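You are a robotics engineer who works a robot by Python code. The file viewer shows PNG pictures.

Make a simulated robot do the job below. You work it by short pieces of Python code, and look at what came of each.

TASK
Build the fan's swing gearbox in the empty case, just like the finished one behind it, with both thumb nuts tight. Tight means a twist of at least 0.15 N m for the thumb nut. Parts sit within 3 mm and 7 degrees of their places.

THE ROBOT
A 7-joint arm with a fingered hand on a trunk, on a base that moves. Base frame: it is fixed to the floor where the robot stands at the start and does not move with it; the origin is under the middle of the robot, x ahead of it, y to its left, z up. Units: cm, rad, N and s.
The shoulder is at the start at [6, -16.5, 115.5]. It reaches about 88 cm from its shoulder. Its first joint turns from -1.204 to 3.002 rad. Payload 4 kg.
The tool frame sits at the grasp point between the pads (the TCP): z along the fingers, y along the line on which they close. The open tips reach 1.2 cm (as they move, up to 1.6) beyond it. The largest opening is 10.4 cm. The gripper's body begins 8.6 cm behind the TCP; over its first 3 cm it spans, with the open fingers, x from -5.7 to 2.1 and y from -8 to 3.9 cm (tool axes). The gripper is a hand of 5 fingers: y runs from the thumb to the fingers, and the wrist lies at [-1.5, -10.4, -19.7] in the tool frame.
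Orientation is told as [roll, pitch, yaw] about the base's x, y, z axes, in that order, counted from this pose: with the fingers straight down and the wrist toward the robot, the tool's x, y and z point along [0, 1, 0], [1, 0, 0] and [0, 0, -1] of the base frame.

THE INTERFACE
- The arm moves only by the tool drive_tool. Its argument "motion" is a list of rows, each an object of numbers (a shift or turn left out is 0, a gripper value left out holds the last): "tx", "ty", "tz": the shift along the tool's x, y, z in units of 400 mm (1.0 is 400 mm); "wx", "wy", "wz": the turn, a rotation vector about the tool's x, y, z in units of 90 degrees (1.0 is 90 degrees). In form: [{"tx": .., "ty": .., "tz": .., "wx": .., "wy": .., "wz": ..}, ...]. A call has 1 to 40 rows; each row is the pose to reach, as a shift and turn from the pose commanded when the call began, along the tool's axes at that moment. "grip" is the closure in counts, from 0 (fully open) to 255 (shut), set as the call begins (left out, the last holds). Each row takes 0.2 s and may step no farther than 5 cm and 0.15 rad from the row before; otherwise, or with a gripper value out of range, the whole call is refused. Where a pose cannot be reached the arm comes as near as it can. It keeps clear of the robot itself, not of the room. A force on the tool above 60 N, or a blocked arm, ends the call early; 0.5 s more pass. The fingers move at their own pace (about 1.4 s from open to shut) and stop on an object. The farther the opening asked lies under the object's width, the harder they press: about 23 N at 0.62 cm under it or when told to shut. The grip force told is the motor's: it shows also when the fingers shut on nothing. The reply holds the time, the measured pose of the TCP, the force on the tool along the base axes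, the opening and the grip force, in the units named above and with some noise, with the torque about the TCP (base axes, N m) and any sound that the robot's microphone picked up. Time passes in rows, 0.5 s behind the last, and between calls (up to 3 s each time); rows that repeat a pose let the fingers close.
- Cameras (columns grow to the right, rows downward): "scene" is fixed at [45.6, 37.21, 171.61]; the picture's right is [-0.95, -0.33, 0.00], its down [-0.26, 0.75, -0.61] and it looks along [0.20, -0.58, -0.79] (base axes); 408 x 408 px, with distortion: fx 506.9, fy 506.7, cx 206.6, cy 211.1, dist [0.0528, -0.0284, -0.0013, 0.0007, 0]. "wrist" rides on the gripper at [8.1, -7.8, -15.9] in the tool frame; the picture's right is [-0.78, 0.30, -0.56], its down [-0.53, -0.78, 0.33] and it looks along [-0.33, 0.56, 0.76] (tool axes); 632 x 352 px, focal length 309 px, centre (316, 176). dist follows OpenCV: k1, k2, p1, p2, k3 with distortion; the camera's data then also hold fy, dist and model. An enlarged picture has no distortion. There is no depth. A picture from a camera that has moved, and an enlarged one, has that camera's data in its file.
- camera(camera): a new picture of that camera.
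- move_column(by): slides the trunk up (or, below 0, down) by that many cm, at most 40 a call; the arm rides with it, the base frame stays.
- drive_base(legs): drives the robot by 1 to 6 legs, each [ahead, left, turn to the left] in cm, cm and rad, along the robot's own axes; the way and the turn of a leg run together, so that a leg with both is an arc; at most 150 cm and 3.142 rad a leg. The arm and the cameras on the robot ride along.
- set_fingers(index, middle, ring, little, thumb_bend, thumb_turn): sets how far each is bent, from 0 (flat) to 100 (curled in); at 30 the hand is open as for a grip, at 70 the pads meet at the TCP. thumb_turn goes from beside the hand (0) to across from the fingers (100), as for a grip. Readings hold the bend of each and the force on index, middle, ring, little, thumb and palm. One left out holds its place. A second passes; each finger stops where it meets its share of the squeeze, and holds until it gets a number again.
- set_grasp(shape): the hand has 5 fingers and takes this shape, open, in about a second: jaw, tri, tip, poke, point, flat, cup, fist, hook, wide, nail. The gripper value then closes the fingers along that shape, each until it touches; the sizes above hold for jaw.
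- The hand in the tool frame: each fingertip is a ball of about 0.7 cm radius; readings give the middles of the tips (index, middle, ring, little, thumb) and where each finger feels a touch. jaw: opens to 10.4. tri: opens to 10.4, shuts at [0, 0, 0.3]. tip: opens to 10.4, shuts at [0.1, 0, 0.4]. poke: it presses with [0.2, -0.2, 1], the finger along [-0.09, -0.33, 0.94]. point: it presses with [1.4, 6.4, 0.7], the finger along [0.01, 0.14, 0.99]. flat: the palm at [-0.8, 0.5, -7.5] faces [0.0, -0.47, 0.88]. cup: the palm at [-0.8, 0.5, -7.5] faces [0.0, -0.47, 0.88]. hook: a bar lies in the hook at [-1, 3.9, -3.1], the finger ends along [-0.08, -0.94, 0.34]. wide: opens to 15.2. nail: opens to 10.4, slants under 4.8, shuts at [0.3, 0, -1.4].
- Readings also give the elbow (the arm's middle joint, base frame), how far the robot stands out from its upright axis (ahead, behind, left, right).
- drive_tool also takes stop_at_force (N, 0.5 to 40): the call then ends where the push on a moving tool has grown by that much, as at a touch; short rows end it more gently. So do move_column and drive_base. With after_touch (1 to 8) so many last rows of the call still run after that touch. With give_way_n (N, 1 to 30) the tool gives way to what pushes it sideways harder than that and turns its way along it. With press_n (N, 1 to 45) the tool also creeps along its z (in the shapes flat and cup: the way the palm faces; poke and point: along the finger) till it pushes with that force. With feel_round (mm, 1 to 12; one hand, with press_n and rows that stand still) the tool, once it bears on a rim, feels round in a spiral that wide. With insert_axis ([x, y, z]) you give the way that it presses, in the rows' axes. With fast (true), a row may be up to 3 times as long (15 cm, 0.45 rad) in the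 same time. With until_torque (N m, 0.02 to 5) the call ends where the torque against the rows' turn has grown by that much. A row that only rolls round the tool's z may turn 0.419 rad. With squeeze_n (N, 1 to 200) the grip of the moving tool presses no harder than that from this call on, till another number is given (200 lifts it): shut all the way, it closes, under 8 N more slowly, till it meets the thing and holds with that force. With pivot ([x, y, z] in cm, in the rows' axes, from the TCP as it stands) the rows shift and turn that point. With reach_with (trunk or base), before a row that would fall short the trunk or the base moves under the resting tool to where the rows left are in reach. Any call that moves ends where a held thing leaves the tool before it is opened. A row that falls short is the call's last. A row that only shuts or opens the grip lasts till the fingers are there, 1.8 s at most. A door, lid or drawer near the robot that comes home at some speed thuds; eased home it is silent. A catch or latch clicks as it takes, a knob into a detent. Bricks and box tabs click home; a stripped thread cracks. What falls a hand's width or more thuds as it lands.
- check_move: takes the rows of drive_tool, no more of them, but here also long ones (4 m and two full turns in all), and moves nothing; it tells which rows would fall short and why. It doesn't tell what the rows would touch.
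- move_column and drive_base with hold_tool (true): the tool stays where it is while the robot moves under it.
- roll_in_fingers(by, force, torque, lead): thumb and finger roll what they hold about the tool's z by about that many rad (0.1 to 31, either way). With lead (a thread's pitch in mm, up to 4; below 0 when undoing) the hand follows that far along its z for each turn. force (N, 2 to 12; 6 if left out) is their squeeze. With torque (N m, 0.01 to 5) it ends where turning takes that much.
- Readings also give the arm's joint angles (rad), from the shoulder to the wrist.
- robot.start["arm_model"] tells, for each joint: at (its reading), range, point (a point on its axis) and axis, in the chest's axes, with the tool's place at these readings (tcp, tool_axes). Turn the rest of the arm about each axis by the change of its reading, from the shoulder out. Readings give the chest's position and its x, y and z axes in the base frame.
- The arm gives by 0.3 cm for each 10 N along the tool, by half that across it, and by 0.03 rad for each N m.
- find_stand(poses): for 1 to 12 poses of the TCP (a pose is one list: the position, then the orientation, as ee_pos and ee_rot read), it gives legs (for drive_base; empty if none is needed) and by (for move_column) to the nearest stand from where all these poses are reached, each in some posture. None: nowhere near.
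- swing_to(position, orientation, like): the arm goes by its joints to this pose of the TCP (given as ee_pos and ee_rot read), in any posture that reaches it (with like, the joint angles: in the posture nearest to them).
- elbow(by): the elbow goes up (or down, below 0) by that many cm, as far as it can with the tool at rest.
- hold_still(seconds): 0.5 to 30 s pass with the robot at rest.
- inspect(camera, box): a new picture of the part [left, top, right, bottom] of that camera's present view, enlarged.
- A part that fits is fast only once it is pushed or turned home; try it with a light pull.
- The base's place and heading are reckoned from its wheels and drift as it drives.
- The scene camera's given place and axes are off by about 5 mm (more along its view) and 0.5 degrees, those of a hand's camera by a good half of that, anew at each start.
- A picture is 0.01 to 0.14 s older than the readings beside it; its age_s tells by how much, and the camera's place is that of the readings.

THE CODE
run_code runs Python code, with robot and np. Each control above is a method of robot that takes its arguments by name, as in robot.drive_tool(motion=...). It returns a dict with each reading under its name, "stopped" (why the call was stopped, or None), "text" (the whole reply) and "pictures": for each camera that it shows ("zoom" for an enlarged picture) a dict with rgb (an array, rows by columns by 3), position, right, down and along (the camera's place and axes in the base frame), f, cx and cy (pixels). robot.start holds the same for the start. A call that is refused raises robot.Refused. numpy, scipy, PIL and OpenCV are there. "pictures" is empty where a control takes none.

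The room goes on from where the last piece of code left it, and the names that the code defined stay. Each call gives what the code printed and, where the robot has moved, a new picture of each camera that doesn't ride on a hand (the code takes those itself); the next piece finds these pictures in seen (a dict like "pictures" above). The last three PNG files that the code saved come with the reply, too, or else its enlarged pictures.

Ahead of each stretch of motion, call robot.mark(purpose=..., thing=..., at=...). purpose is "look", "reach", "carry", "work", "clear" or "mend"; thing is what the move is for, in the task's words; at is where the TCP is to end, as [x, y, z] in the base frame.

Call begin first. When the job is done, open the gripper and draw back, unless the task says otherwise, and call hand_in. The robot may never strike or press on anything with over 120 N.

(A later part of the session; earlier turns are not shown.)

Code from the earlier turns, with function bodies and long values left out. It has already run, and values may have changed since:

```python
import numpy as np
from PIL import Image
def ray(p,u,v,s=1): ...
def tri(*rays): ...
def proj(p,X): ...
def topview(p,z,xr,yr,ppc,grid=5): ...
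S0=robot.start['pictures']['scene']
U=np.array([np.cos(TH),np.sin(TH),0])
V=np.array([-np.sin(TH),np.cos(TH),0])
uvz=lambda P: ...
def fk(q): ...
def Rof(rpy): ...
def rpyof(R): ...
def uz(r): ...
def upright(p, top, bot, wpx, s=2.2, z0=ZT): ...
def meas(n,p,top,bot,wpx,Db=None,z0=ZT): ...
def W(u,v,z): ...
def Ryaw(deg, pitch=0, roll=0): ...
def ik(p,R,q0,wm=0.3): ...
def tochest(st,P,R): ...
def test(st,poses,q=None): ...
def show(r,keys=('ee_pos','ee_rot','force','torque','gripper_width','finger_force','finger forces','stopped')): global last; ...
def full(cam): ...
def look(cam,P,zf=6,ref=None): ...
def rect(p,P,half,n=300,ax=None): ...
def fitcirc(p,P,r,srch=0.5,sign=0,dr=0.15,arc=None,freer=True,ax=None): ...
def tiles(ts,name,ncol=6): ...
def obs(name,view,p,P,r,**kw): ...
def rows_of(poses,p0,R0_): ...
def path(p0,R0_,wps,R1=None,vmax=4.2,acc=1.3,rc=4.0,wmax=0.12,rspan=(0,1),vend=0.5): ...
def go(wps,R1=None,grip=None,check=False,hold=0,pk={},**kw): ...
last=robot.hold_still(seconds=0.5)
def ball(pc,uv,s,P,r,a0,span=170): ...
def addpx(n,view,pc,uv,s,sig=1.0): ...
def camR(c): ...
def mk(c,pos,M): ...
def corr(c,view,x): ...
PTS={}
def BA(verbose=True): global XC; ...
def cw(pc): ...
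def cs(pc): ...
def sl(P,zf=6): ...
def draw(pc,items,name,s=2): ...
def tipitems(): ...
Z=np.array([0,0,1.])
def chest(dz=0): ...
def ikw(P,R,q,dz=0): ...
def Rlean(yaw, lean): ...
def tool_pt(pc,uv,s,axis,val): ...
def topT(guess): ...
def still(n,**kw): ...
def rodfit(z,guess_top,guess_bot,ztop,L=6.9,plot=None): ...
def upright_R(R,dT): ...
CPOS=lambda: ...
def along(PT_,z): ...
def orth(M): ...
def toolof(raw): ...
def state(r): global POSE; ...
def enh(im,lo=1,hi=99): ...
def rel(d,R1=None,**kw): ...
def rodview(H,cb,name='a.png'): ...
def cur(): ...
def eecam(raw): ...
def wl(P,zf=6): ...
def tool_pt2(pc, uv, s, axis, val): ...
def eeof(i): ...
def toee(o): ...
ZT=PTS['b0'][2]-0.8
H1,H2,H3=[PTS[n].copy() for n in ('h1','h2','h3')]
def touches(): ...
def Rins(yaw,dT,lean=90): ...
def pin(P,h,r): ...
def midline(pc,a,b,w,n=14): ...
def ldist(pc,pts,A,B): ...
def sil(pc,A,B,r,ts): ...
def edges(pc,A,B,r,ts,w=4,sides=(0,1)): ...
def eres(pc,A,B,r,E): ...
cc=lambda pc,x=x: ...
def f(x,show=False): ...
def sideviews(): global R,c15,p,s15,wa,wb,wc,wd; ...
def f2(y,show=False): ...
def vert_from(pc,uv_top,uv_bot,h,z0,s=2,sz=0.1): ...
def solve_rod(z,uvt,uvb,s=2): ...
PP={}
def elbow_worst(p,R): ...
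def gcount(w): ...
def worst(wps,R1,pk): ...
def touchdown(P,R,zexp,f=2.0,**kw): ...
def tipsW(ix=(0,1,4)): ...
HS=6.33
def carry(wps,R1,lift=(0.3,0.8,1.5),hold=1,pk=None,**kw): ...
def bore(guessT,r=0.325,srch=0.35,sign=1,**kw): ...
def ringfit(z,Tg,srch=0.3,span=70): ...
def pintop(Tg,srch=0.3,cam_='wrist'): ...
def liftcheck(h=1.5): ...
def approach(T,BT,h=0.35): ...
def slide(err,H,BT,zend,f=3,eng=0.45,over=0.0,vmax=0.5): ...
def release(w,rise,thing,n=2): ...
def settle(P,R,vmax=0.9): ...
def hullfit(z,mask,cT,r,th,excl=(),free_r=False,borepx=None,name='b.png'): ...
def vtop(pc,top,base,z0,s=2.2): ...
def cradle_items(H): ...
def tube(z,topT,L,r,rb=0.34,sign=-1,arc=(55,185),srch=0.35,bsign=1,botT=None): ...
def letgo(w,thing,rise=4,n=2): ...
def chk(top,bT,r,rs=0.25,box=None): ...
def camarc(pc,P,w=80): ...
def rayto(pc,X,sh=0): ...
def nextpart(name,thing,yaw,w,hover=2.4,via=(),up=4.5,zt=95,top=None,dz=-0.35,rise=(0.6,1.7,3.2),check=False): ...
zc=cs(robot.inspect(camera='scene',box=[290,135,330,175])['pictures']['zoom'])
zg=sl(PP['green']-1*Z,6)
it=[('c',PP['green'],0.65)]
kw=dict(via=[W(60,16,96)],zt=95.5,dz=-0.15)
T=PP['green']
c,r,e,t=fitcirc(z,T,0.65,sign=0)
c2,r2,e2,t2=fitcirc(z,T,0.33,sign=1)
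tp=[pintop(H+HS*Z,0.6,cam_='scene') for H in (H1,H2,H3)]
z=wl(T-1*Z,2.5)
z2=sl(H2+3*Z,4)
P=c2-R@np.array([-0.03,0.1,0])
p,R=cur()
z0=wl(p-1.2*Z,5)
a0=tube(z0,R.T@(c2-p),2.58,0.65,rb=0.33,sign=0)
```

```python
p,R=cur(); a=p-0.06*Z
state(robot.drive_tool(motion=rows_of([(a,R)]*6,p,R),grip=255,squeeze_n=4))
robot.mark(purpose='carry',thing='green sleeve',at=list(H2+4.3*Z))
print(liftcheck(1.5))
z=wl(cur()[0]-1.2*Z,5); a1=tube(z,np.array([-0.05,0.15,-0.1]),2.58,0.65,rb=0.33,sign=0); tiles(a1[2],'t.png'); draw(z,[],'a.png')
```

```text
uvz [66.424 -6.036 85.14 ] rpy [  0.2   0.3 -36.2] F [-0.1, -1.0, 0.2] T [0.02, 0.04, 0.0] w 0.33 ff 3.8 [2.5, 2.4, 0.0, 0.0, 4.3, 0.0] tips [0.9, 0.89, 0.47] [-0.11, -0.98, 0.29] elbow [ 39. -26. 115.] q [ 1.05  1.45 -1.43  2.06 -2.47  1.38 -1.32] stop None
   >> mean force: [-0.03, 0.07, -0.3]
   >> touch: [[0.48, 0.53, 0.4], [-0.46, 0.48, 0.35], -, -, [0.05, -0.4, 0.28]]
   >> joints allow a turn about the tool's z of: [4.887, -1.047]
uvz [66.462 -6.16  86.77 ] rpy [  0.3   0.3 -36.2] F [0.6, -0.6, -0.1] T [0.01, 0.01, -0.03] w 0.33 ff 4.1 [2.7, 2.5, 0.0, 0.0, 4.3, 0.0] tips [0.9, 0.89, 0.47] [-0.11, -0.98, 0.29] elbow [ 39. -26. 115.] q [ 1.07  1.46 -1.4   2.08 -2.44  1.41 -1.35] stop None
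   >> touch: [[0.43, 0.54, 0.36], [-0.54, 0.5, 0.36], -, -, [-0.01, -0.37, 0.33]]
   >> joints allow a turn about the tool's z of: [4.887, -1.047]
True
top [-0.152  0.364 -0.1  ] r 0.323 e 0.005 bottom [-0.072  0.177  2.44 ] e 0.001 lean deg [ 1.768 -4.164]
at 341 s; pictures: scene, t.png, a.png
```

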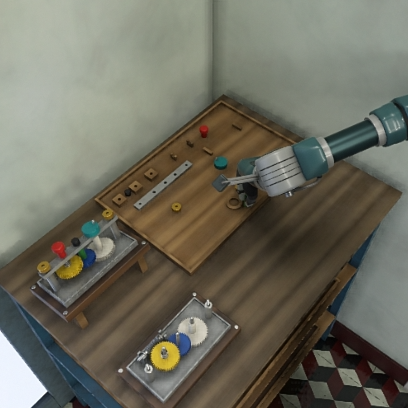

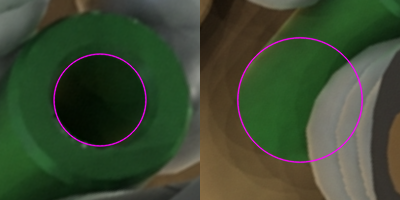

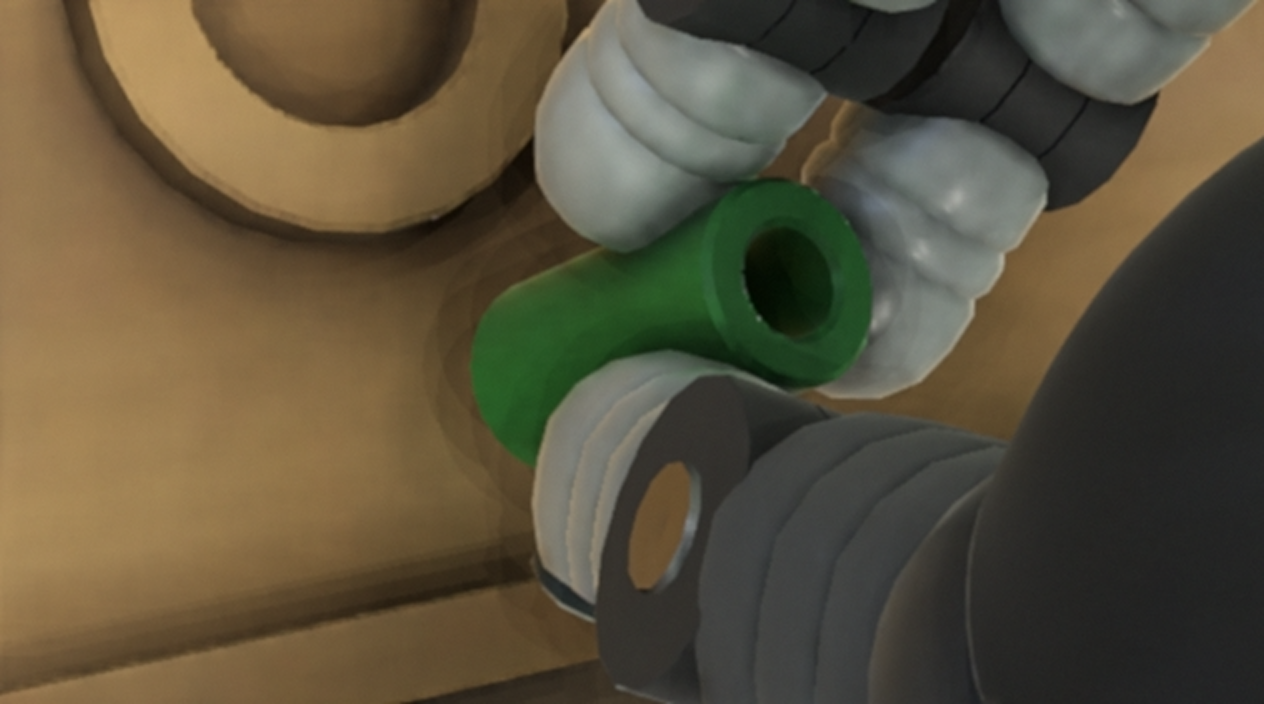

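```python
a1=tube(z,np.array([-0.1,0.3,-0.17]),2.58,0.65,rb=0.33,sign=0)
cT,bT=a1[0],a1[1]+np.array([-0.02,0.03,0])
R1=upright_R(Ryaw(30),bT-cT)
T2=W(55.83,27.6,H2[2]+HS)
Pend=T2+2.0*Z-R1@bT
wps=[W(66,-4.5,95),W(60,17,97.3),np.r_[Pend[:2],Pend[2]+1.8],Pend]
pk=dict(rc=4,vmax=3.6,acc=0.9,vend=0.4,rspan=(0.2,0.92)); print(worst(wps,R1,pk)); carry(wps,R1,lift=(),pk=pk)
p,R=cur(); z=wl(p+R@np.array([0,0,2.0]),5); a2=tube(z,cT,2.58,0.65,rb=0.33,sign=0,botT=bT); top,t=pintop(T2,0.4); tops,ts=pintop(T2,0.4,cam_='scene'); tiles(a2[2]+[t,ts],'t.png'); draw(z,[('p',top)],'a.png')
off=top-tops; z2=sl(T2+1*Z,6); draw(z2,[('c',p+R@a2[1]-off,0.65),('c',p+R@a2[0]-off,0.33),('p',tops)],'b.png')
```

```text
top [-0.115  0.329 -0.17 ] r 0.322 e 0.005 bottom [-0.044  0.148  2.37 ] e 0.002 lean deg [ 1.585 -4.005]
(20, np.float64(-26.7))
uvz [55.476 27.678 95.06 ] rpy [-1.2 -3.3 30. ] F [0.1, 0.4, 0.0] T [0.01, -0.03, 0.01] w 0.35 ff 4.2 [2.3, 3.7, 0.0, 0.0, 4.4, 0.1] tips [0.9, 0.89, 0.47] [-0.1, -0.95, 0.27] elbow [ 53. -10. 112.] q [ 1.34  0.83 -1.44  2.33 -2.4   1.5  -1.81] stop None
   >> touch: [[0.45, 0.55, 0.41], [-0.55, 0.5, 0.39], -, -, [-0.02, -0.36, 0.32]]
   >> joints allow a turn about the tool's z of: [5.061, -0.873]
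top [-0.112  0.314 -0.17 ] r 0.332 e 0.004 bottom [-0.076  0.138  2.37 ] e 0.003 lean deg [ 0.785 -3.925]
top [55.905 27.573 90.856] score 55
top [55.746 27.48  90.856] score 28
at 346 s; pictures: scene, t.png, a.png, b.png
```

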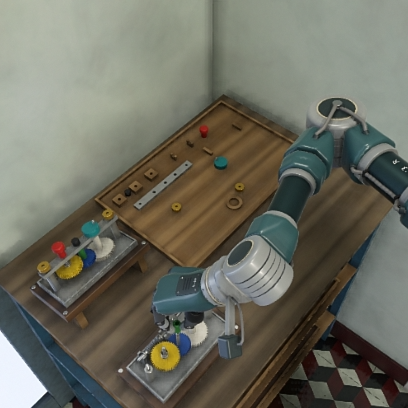

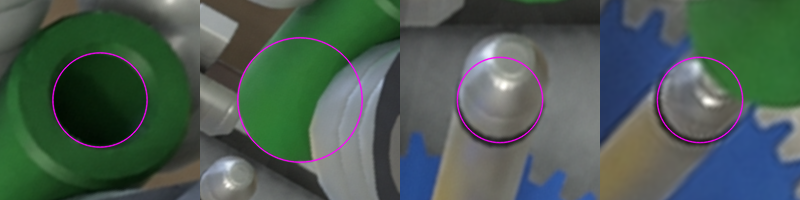

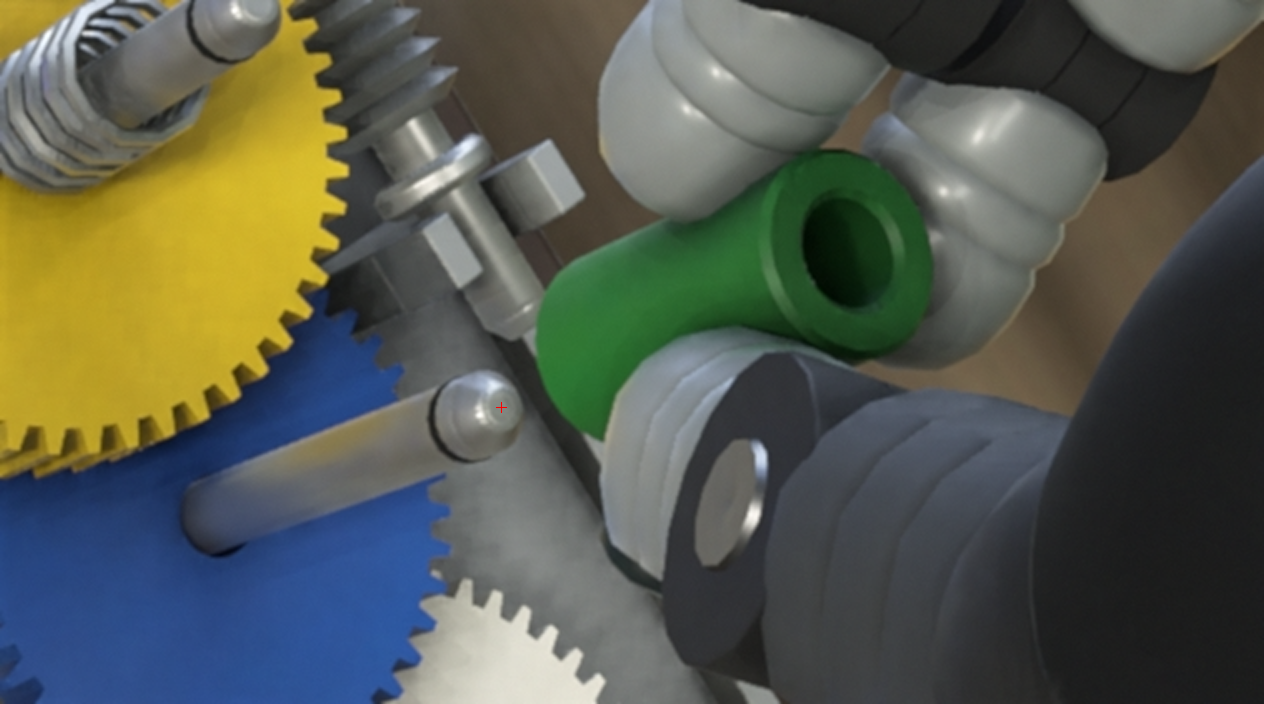

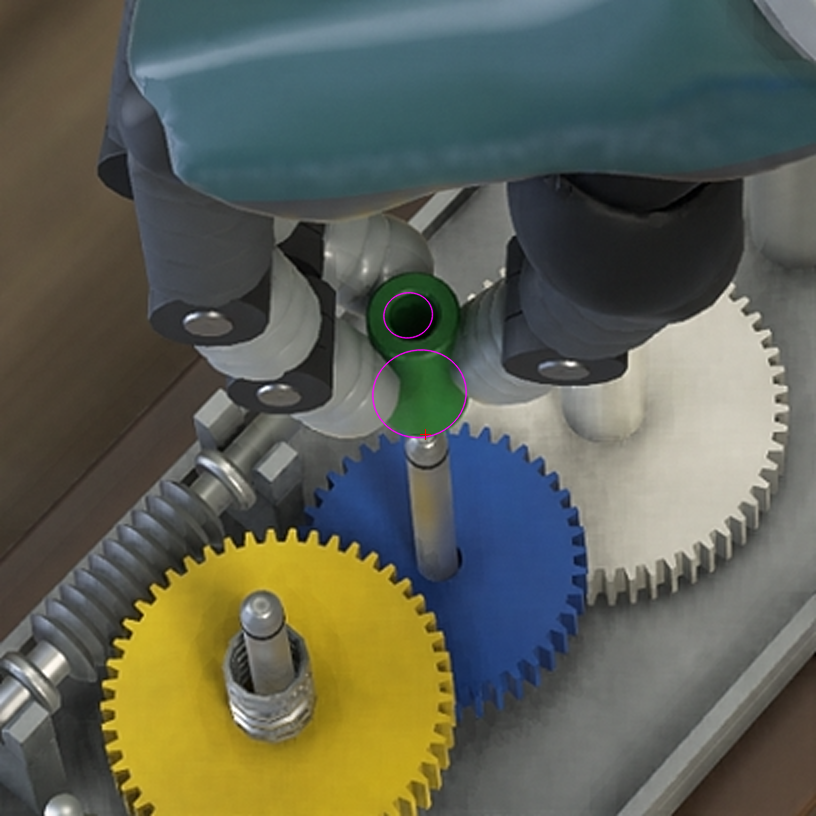

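```python
cT,bT=a2[0],a2[1]+np.array([0.02,-0.02,0])
err=approach(top,bT,h=0.6)
p,R=cur(); top2,t2=pintop(top,0.25); z=wl(p-2*Z,6); a3=tube(z,cT,2.58,0.65,rb=0.33,sign=0,botT=bT); draw(z,[('c',p+R@bT,0.65,(0,255,255)),('p',top2),('c',top2-0.47*Z,0.3)],'a.png'); print(uvz(top2-(p+R@bT)))
u,v=proj(S0,top); zz=cs(robot.inspect(camera='scene',box=[int(u-19),int(v-19),int(u+19),int(v+19)])['pictures']['zoom']); draw(zz,[('c',tops+0.6*Z,0.65)],'b.png')
```

```text
uvz [55.478 27.593 93.8  ] rpy [-1.1 -3.4 30.2] F [-0.7, 0.3, 0.0] T [0.0, 0.0, -0.01] w 0.35 ff 3.9 [2.3, 3.5, 0.1, 0.0, 4.3, 0.0] tips [0.9, 0.89, 0.47] [-0.1, -0.95, 0.27] elbow [ 53. -10. 112.] q [ 1.32  0.83 -1.46  2.32 -2.44  1.48 -1.81] stop None
   >> touch: [[0.5, 0.49, 0.36], [-0.51, 0.54, 0.37], -, -, [-0.01, -0.41, 0.28]]
   >> joints allow a turn about the tool's z of: [5.061, -0.873]
to go [ 0.151 -0.06  -0.546]
top [55.788 27.654 90.856] score 54
top [-0.115  0.312 -0.17 ] r 0.332 e 0.005 bottom [-0.084  0.141  2.37 ] e 0.003 lean deg [ 0.674 -3.804]
[ 0.034  0.021 -0.546]
at 347 s; pictures: scene, a.png, b.png
```

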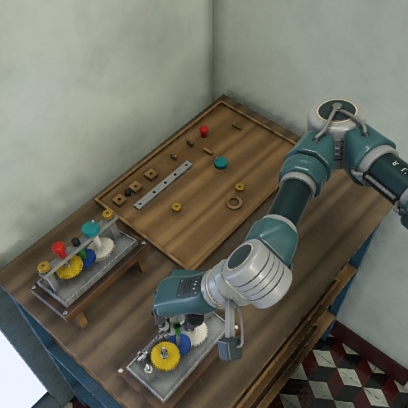

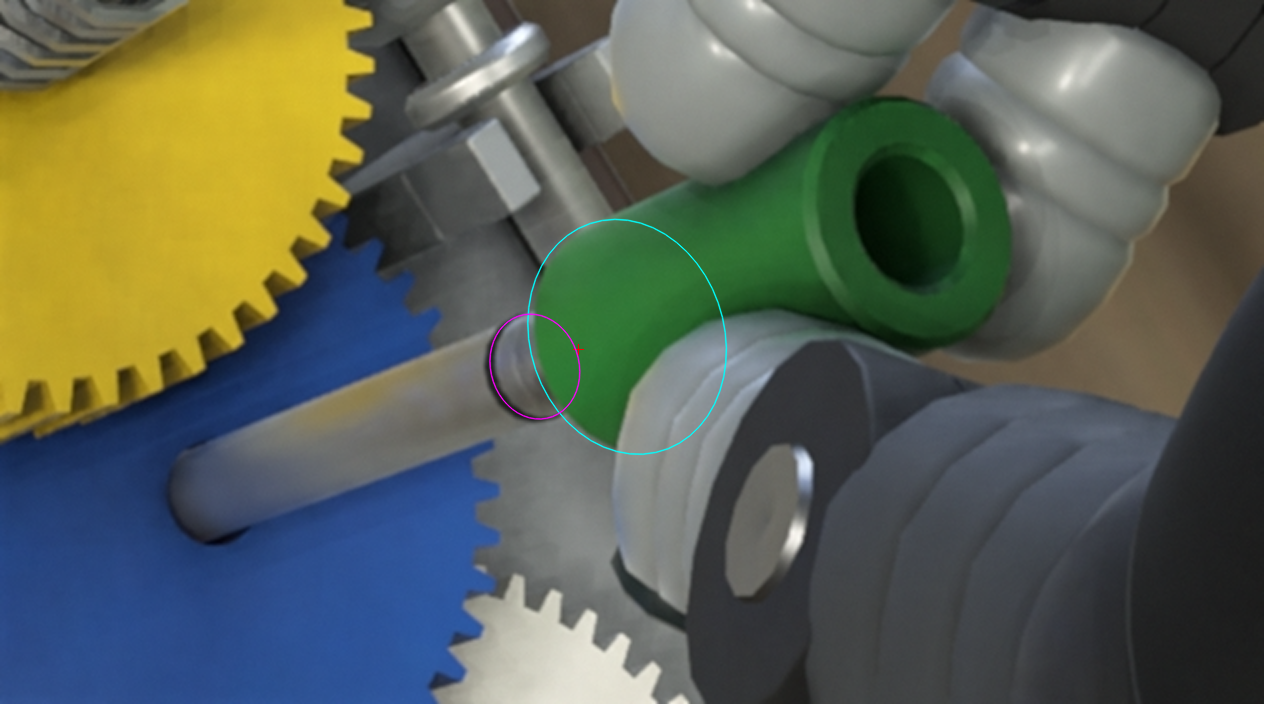

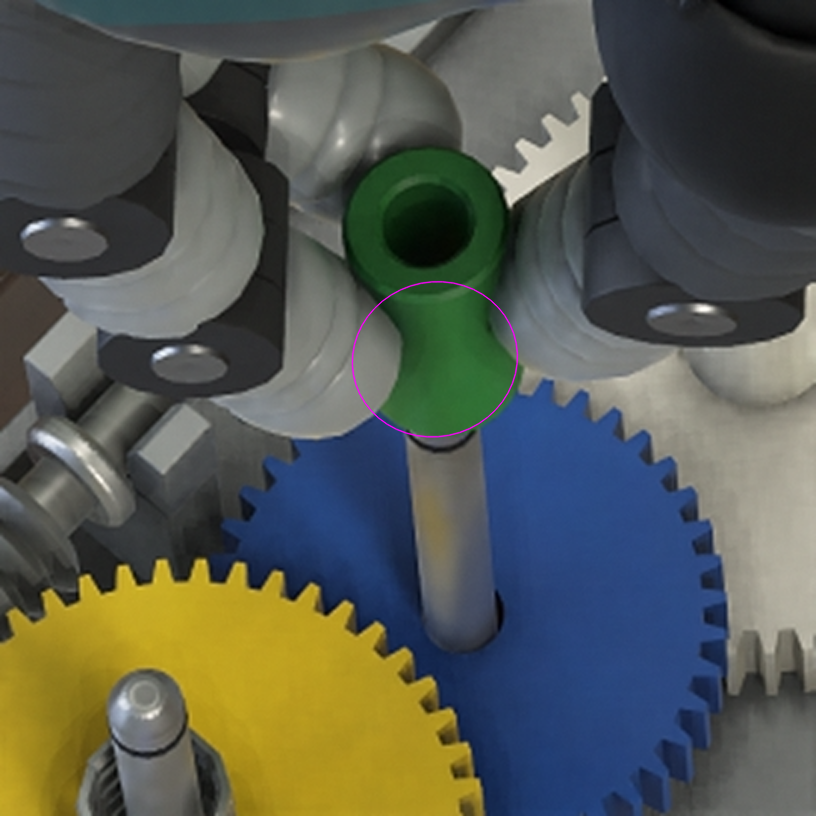

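```python
B=p+R@bT; err=0.055*U+0.04*V-0.55*Z
slide(err,B+err+0.01*U+0.02*V,bT,H2[2]+1.83,f=3,eng=0.6,over=0.15,vmax=0.6)
p,R=cur(); z2=sl(H2+4*Z,6); draw(z2,[('p',H2+HS*Z)],'b.png')
z=wl(p+R@np.array([0,0,1.0]),4); draw(z,[],'a.png')
```

```text
uvz [55.575 27.481 88.66 ] rpy [-1.1 -3.4 30.2] F [-0.6, -0.2, 1.0] T [0.03, 0.02, 0.01] w 0.35 ff 4.0 [2.9, 3.2, 0.0, 0.0, 4.4, 0.1] tips [0.9, 0.89, 0.47] [0.04, -1.04, 0.29] elbow [ 52. -10. 109.] q [ 1.22  0.83 -1.53  2.28 -2.59  1.4  -1.78] stop None
   >> touch: [[0.59, 0.59, 0.43], [-0.52, 0.4, 0.43], -, -, [0.03, -0.39, 0.38]]
   >> joints allow a turn about the tool's z of: [5.236, -0.873]
part bottom over floor 1.74, aimed 1.83
at 349 s; pictures: scene, b.png, a.png
```

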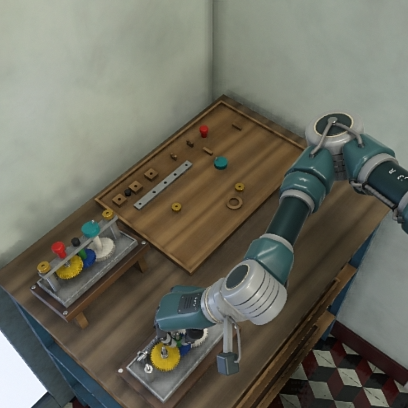

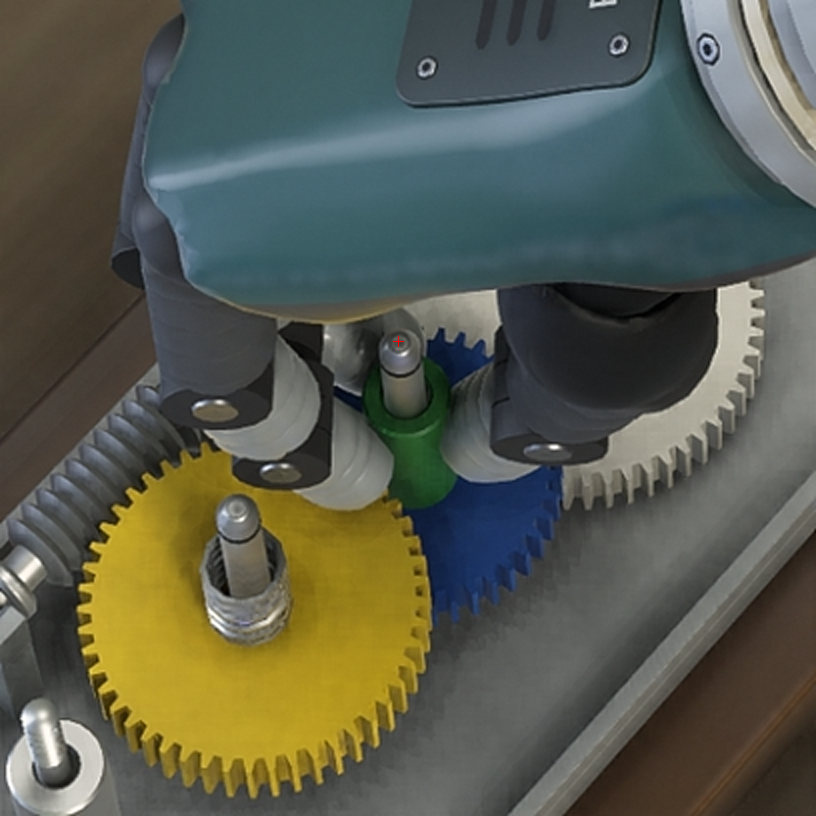

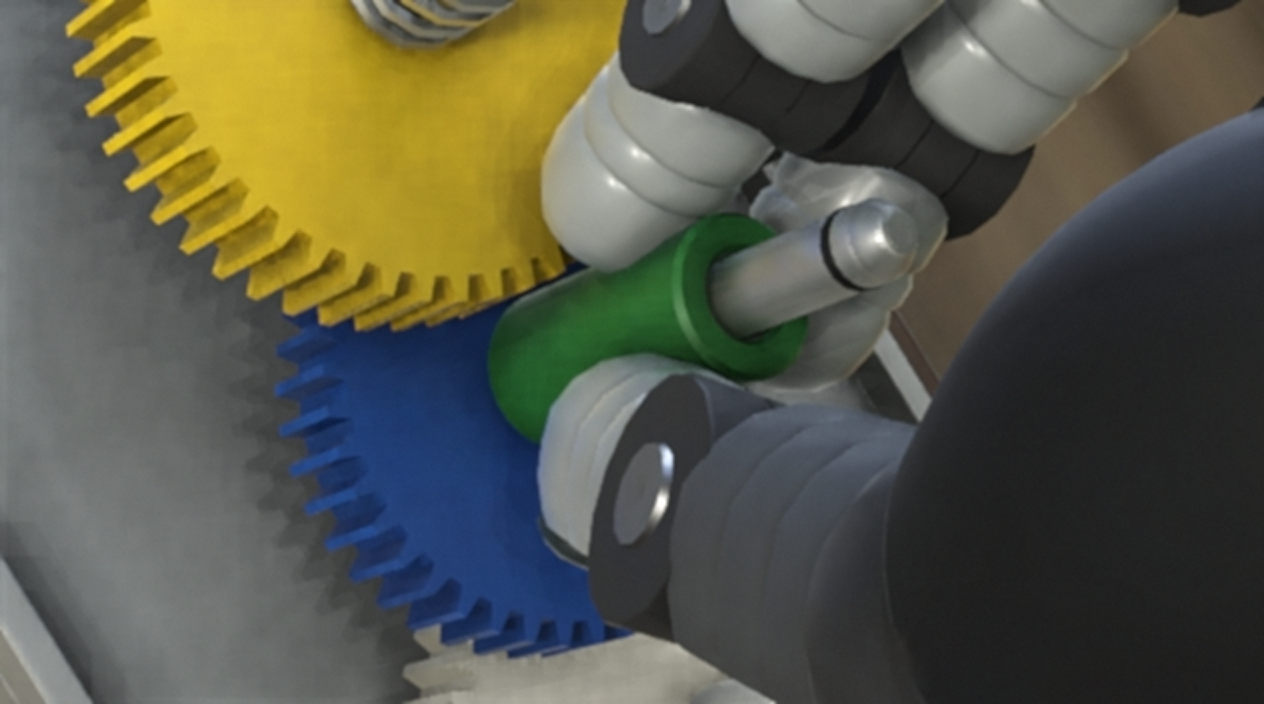

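```python
letgo(1.6,'green sleeve')
print({k:uvz(v) for k,v in PTS.items() if k[0]=='b'})
BC=(PTS['b0']+PTS['b4'])/2
zg=sl(BC+2*U,6); it=[('c',PTS['b%d'%i],0.33) for i in range(5)]
draw(zg,it,'a.png')
Image.fromarray(rect(zg,W(87,1,ZT+1.2),6,800)).save('b.png')
```

```text
uvz [55.601 27.469 88.64 ] rpy [-1.1 -3.4 30.1] F [-0.3, -1.0, 0.7] T [0.01, 0.02, -0.03] w 1.45 ff 0.1 [0.1, 0.0, 0.1, 0.1, 0.1, 0.1] tips [0.95, 1.52, 0.42] [-0.04, -1.62, 0.25] elbow [ 52. -11. 109.] q [ 1.22  0.83 -1.53  2.28 -2.59  1.4  -1.78] stop None
   >> mean force: [0.01, 0.06, 0.74]
   >> joints allow a turn about the tool's z of: [5.236, -0.873]
{'b0': array([85.152,  8.458, 83.548]), 'b1': array([85.15 ,  4.057, 83.55 ]), 'b2': array([85.156,  0.356, 83.55 ]), 'b3': array([85.152, -2.942, 83.549]), 'b4': array([85.148, -6.841, 83.549]), 'blacktop': array([89.724,  7.875, 83.703]), 'blkBL': array([90.48 , 12.021, 84.046]), 'blkFL': array([88.034, 12.093, 84.047]), 'blkFR': array([88.111,  9.691, 84.046]), 'brBL': array([86.054,  9.666, 83.548])}
at 351 s; pictures: scene, a.png, b.png
```

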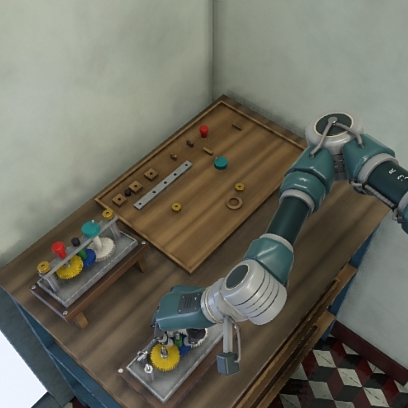

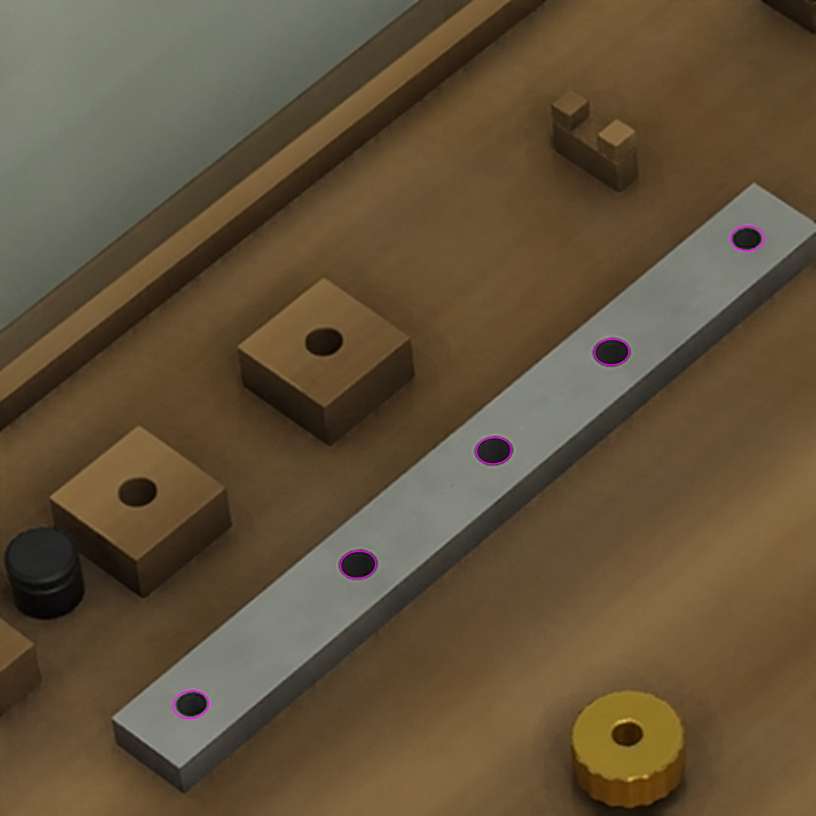

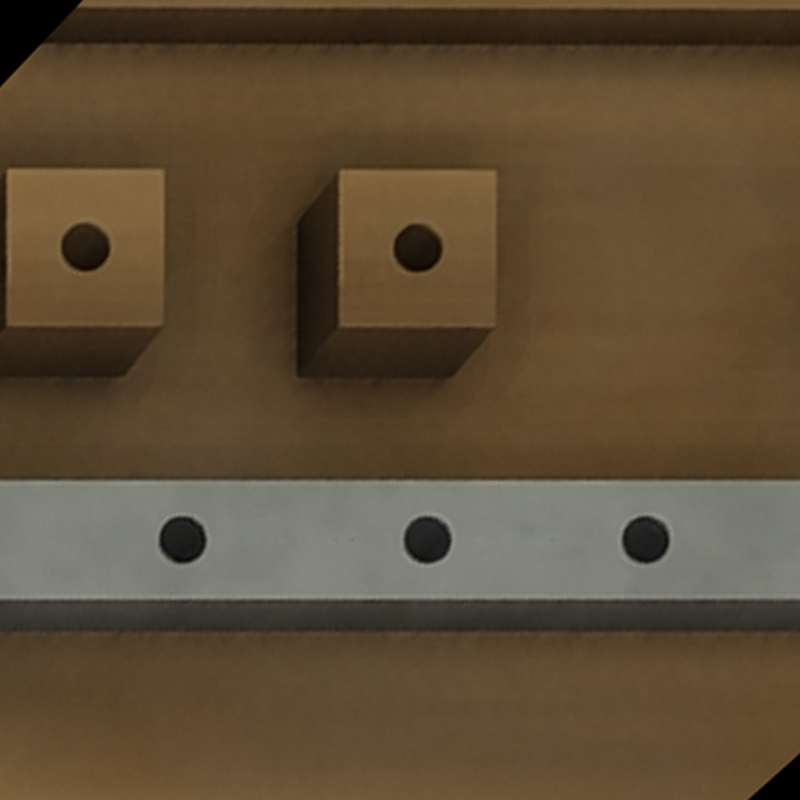

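```python
p,R=cur(); c=p+R@np.array([1,1.5,-1]); zw=wl(c,3.5); zs=sl(c,6); draw(zw,tipitems(),'a.png'); draw(zs,[('p',p-off+R@np.array(last['fingertips'][i])) for i in (0,4)],'b.png'); print(last['fingertips'],last['bend'])
```

```text
[[0.95, 1.52, 0.42], [-0.8, 1.52, 0.4], [-2.48, -0.74, -5.64], [-3.6, -0.81, -6.17], [-0.04, -1.62, 0.25]] [64.0, 63.0, 96.0, 96.0, 65.0, 100.0]
at 351 s; pictures: a.png, b.png
```

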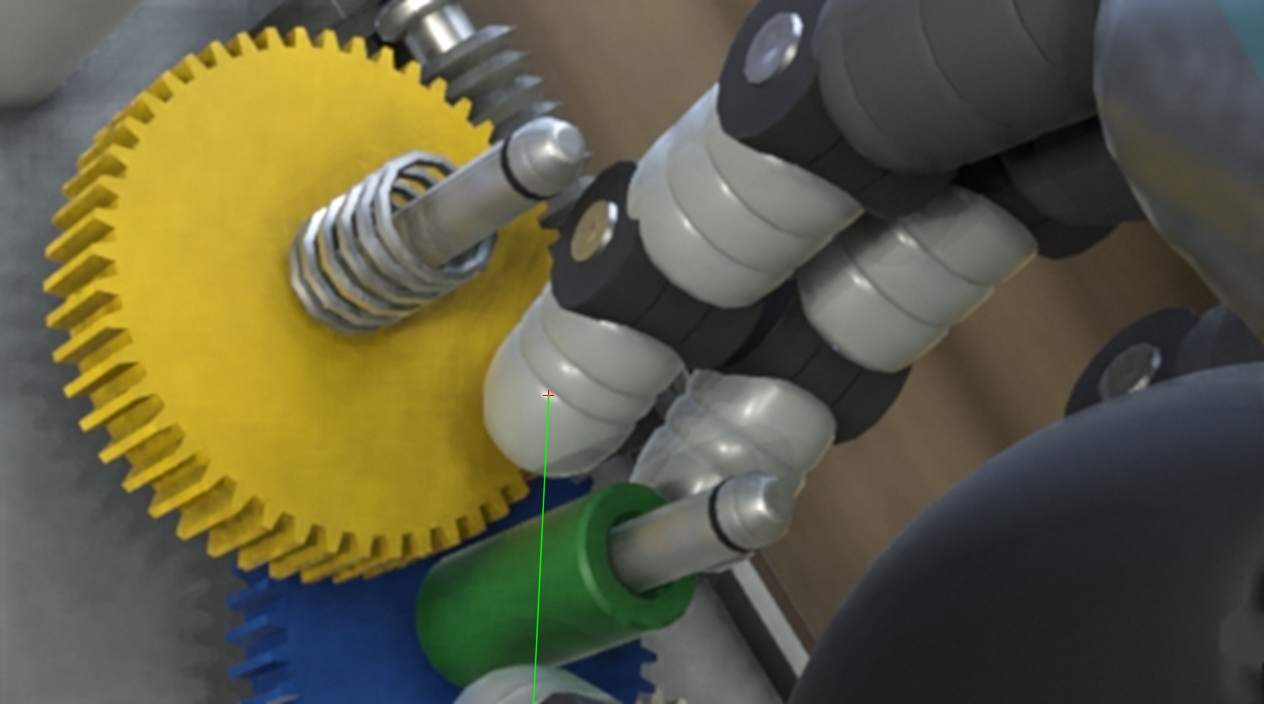

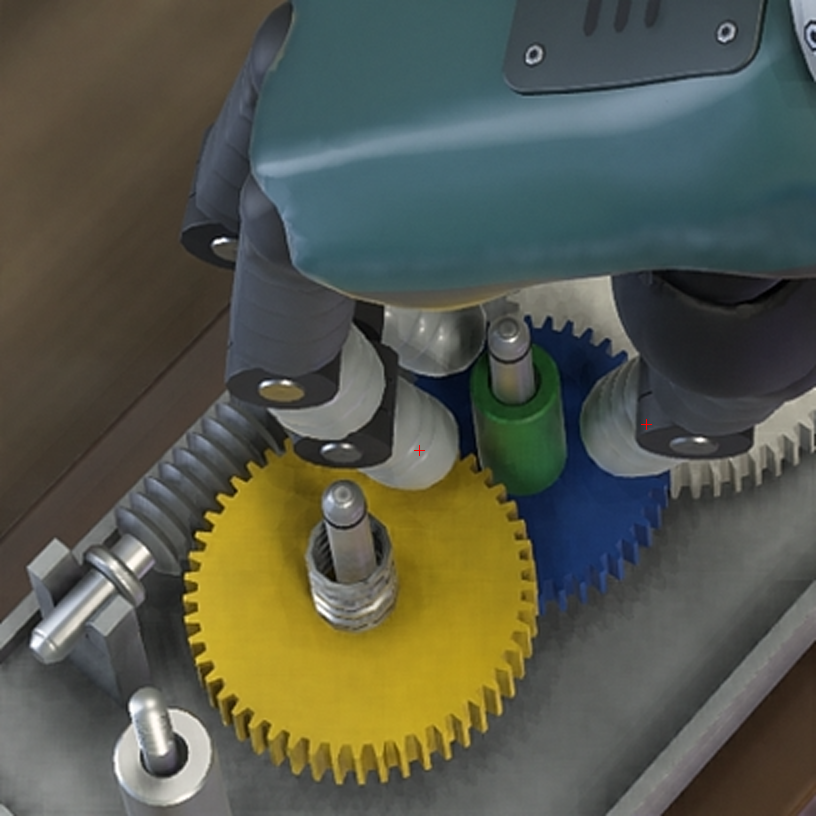

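```python
tw,_=pintop(H1+HS*Z,0.4); ts,_=pintop(H1+HS*Z,0.4,cam_='scene'); o_=tw-ts
for a,b in (((594,231),(342,450)),((773,48),(281,390))):
    r1=ray(zw,*a,2); r2=ray(zs,*b,2); X,e=tri(r1,(r2[0]+o_,r2[1])); print(R.T@(X-p),e)
for uv in ((594,231),(773,48)): print([tool_pt2(zw,uv,2,0,x) for x in (1.6,1.7)])
```

```text
top [55.909 30.852 90.857] score 46
top [55.828 30.81  90.857] score 29
[ 1.678  2.375 -0.901] [0.015518943193582706, 0.0155189431935809]
[ 1.885  3.147 -3.334] [0.0023750265343728846, 0.002375026534367462]
[array([ 1.6  ,  2.521, -0.683]), array([ 1.7  ,  2.365, -0.914])]
[array([ 1.6  ,  3.647, -2.761]), array([ 1.7  ,  3.473, -2.96 ])]
at 351 s; pictures: 574_zoom.png, 575_zoom.png
```

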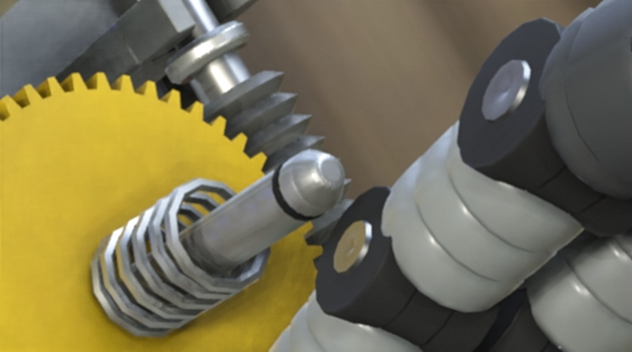

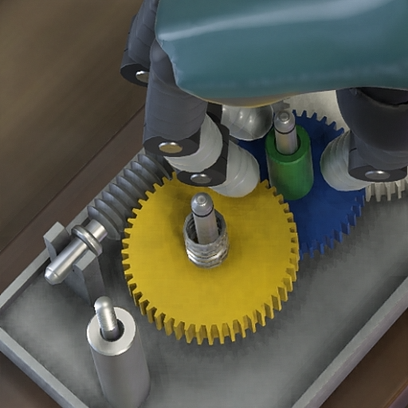

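```python
p,R=cur(); R1=Ryaw(0,2); Ph=W(84.96,0.81,ZT+3.3)
robot.mark(purpose='reach',thing='bridge',at=list(W(84.96,0.81,ZT+1.25)))
ps=[(p+h*Z,R) for h in (0.6,1.7,3.2)]
ps+=path(ps[-1][0],R,[np.r_[p[:2],95.5],W(68,11,95.5),np.r_[Ph[:2],91.5],Ph],R1,rc=4,vmax=4.0,acc=1.0,vend=0.5,rspan=(0.08,0.9))[1:]; ps+=[ps[-1]]
print(min(elbow_worst(a,b) for a,b in ps))
state(robot.drive_tool(motion=rows_of(ps,p,R),grip=gcount(2.1)))
def holes(guess,idx=range(5),cam='wrist',srch=0.35):
    out={};ts=[]
    for i in idx:
        z=wl(guess[i],6) if cam=='wrist' else sl(guess[i],6); c,r,e,t=fitcirc(z,guess[i],0.29 if i in (0,4) else 0.34,sign=1,srch=srch); out[i]=c; ts.append(t); print(cam,i,uvz(c),'r %.3f e %.3f'%(r,e))
    return out,ts
BG=[PTS['b%d'%i] for i in range(5)]
hw,ts=holes(BG,(0,1,2)); tiles(ts,'t.png')
z=wl(BC,1.8); draw(z,[('c',b,0.33) for b in BG]+tipitems()+[('l',[W(88.1,1.92,ZT+1.2),W(88.1,-0.44,ZT+1.2)])],'a.png')
tp=[pintop(H+HS*Z,0.6,cam_='scene') for H in (H1,H2,H3)]
```

```text
-22.141077863507046
uvz [84.976  0.864 85.99 ] rpy [-0.2  1.9  0.3] F [-0.5, 0.1, 0.2] T [0.01, 0.01, 0.01] w 1.85 ff 0.1 [0.0, 0.0, 0.1, 0.0, 0.1, 0.0] tips [0.94, 1.74, 0.36] [-0.07, -1.85, 0.37] elbow [ 48. -17. 112.] q [ 1.24  1.09 -1.41  1.35 -2.14  0.94 -2.32] stop None
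   >> joints allow a turn about the tool's z of: [1.745, -0.349]
wrist 0 [85.226  8.5   83.548] r 0.285 e 0.001
wrist 1 [85.225  4.123 83.55 ] r 0.354 e 0.001
wrist 2 [85.227  0.435 83.55 ] r 0.352 e 0.001
top [55.793 30.817 90.857] score 32
top [55.75  27.51  90.856] score 29
top [55.798 23.829 90.856] score 30
at 355 s; pictures: scene, t.png, a.png
```

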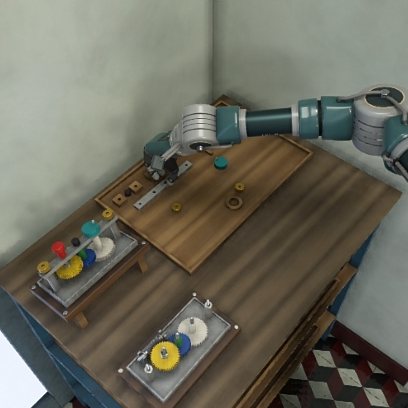

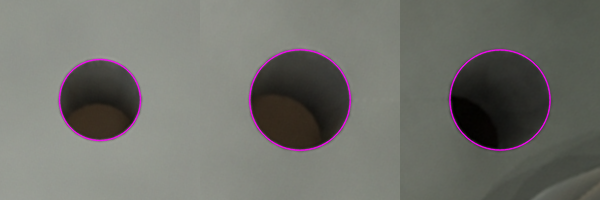

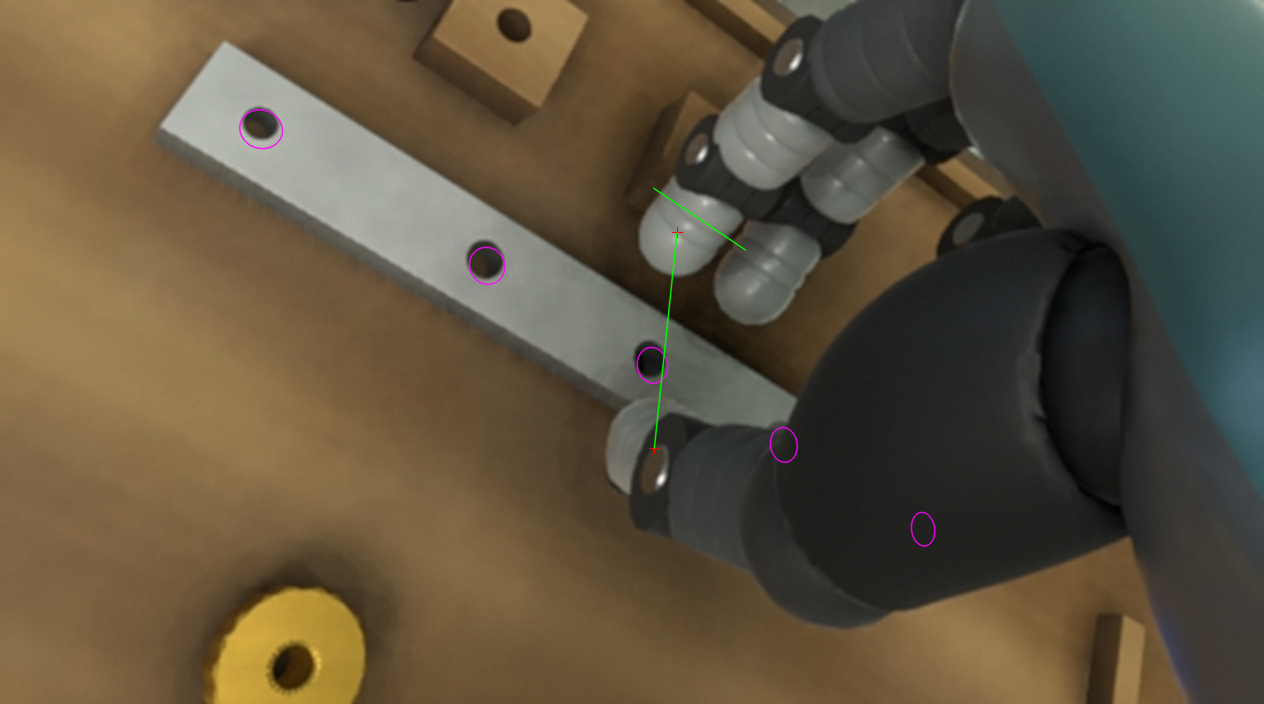

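```python
print(last['fingertips'][:2]); R=Ryaw(0,2)
touchdown(W(85.12,0.87,0),R,ZT+1.2); p,R=cur(); print(last['text'])
hw,ts=holes(BG,(0,1,2)); print([R.T@(hw[i]-p) for i in hw])
z=wl(BC,3); draw(z,tipitems(),'a.png')
```

```text
[[0.94, 1.74, 0.36], [-0.94, 1.75, 0.37]]
uvz [85.166  0.982 84.38 ] rpy [-0.1  1.9 -0.3] F [-0.1, 0.3, 0.1] T [-0.02, -0.04, -0.02] w 1.93 ff 0.1 [0.0, 0.4, 0.0, 0.0, 0.0, 0.0] tips [0.94, 1.74, 0.36] [-0.07, -1.85, 0.37] elbow [ 49. -17. 111.] q [ 1.22  1.06 -1.42  1.32 -2.15  0.92 -2.31] stop stopped in row 8: the force on the tool changed by as much as was asked; the commanded pose now lies on the row's line, as far along as the tool got
   >> touch: [-, [-0.91, 3.07, 0.32], -, -, -]
   >> joints allow a turn about the tool's z of: [1.745, -0.349]
   >> stopped in row 8: the force on the tool changed by as much as was asked; the commanded pose now lies on the row's line, as far along as the tool got
t: 357.2
ee_pos: [79.6, -30.3, 84.38]
ee_rot: [-0.001, 0.034, -0.38]
force: [-0.1, 0.3, 0.1]
torque: [-0.02, -0.04, -0.02]
gripper_width: 1.93
finger_force: 0.1
shape: tri
bend: [62.0, 63.0, 95.0, 96.0, 63.0, 100.0]
finger forces: [0.0, 0.4, 0.0, 0.0, 0.0, 0.0]
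fingertips: [[0.94, 1.74, 0.36], [-0.94, 1.75, 0.37], [-2.48, -0.74, -5.64], [-3.6, -0.81, -6.17], [-0.07, -1.85, 0.37]]
touch: [-, [-0.91, 3.07, 0.32], -, -, -]
joint angles: [1.215, 1.065, -1.417, 1.321, -2.154, 0.916, -2.306]
elbow: [38.96, -33.66, 111.36]
joints allow a turn about the tool's z of: [1.745, -0.349]
trunk travel left (down, up): [-66.8, 24.2]
robot x, y, heading: [15.39, 11.59, 0.006]
stands out: [69.1, 24.0, 24.0, 52.2]
chest position: [15.72, 10.84, 117.22]
chest axes: [[1.0, 0.006, -0.0024], [-0.006, 1.0, 0.0037], [0.0025, -0.0037, 1.0]]
stopped in row 8: the force on the tool changed by as much as was asked; the commanded pose now lies on the row's line, as far along as the tool got
wrist 0 [85.252  8.485 83.548] r 0.286 e 0.001
wrist 1 [85.245  4.104 83.55 ] r 0.355 e 0.001
wrist 2 [85.24   0.417 83.55 ] r 0.353 e 0.002
[array([7.504, 0.079, 0.822]), array([3.123, 0.092, 0.825]), array([-0.564,  0.105,  0.828])]
at 357 s; pictures: scene, a.png
```

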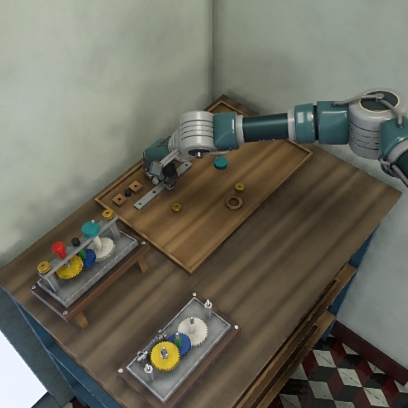

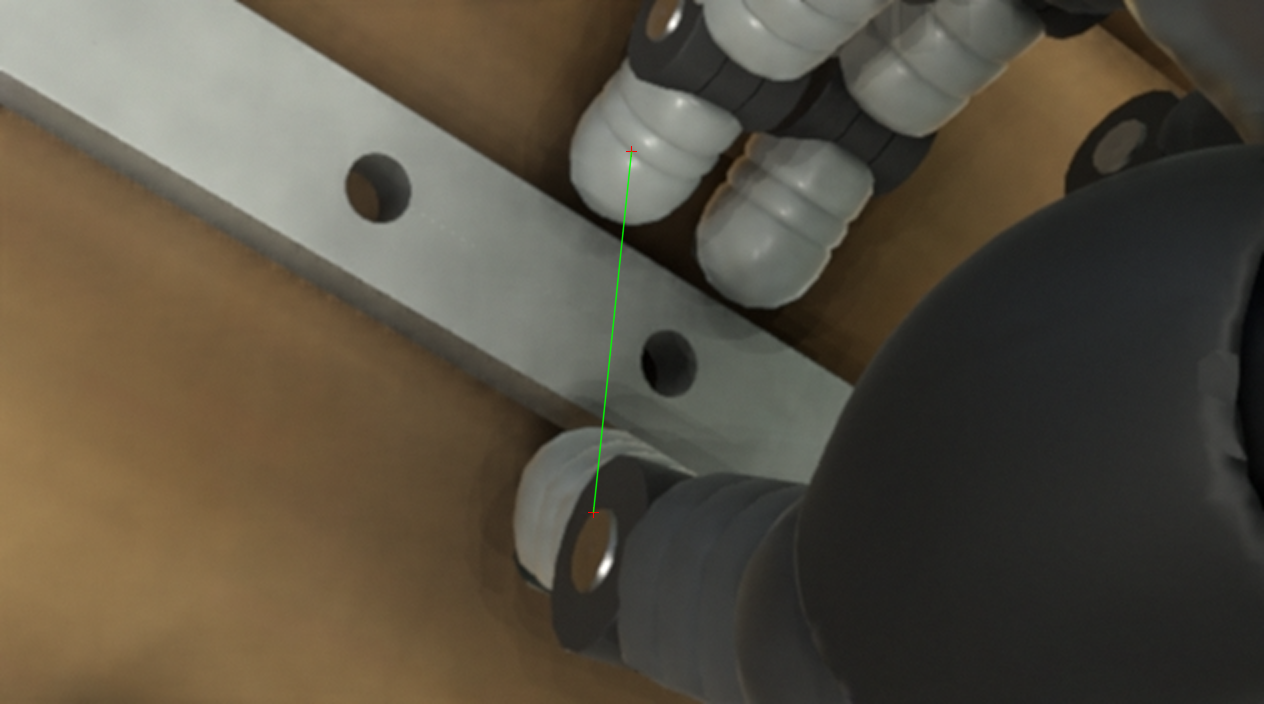

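```python
p,R=cur()
ps=[(p+a*U+b*Z-0.1*V,R) for a,b in ((-0.2,0),(-0.45,-0.1),(-0.7,-0.22),(-0.9,-0.33),(-1.0,-0.45),(-1.0,-0.6),(-1.0,-0.75))]
state(robot.drive_tool(motion=rows_of(ps,p,R),stop_at_force=3)); p,R=cur()
BG2=[b-0.6*U for b in BG]; hw,ts=holes(BG2,(0,1,2),srch=0.6); print([R.T@(hw[i]-p) for i in hw])
z=wl(BC-0.6*U,3); draw(z,tipitems(),'a.png')
```

```text
uvz [84.092  0.763 83.87 ] rpy [ 0.   1.8 -0.2] F [0.4, -0.1, 1.8] T [0.02, -0.02, -0.03] w 2.02 ff 0.1 [0.7, 0.0, 0.1, 0.0, 0.0, 0.0] tips [0.94, 1.74, 0.36] [-0.07, -1.85, 0.37] elbow [ 48. -18. 111.] q [ 1.2   1.09 -1.42  1.37 -2.17  0.92 -2.28] stop stopped in row 7: the force on the tool changed by as much as was asked; the commanded pose now lies on the row's line, as far along as the tool got
   >> touch: [[0.8, 1.84, 1.08], -, -, -, -]
   >> joints allow a turn about the tool's z of: [1.745, -0.349]
   >> stopped in row 7: the force on the tool changed by as much as was asked; the commanded pose now lies on the row's line, as far along as the tool got
wrist 0 [84.21   8.462 83.548] r 0.283 e 0.001
wrist 1 [84.189  4.125 83.55 ] r 0.351 e 0.001
wrist 2 [84.172  0.474 83.55 ] r 0.349 e 0.002
[array([7.699, 0.107, 0.318]), array([3.363, 0.098, 0.317]), array([-0.289,  0.092,  0.318])]
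at 359 s; pictures: scene, a.png
```

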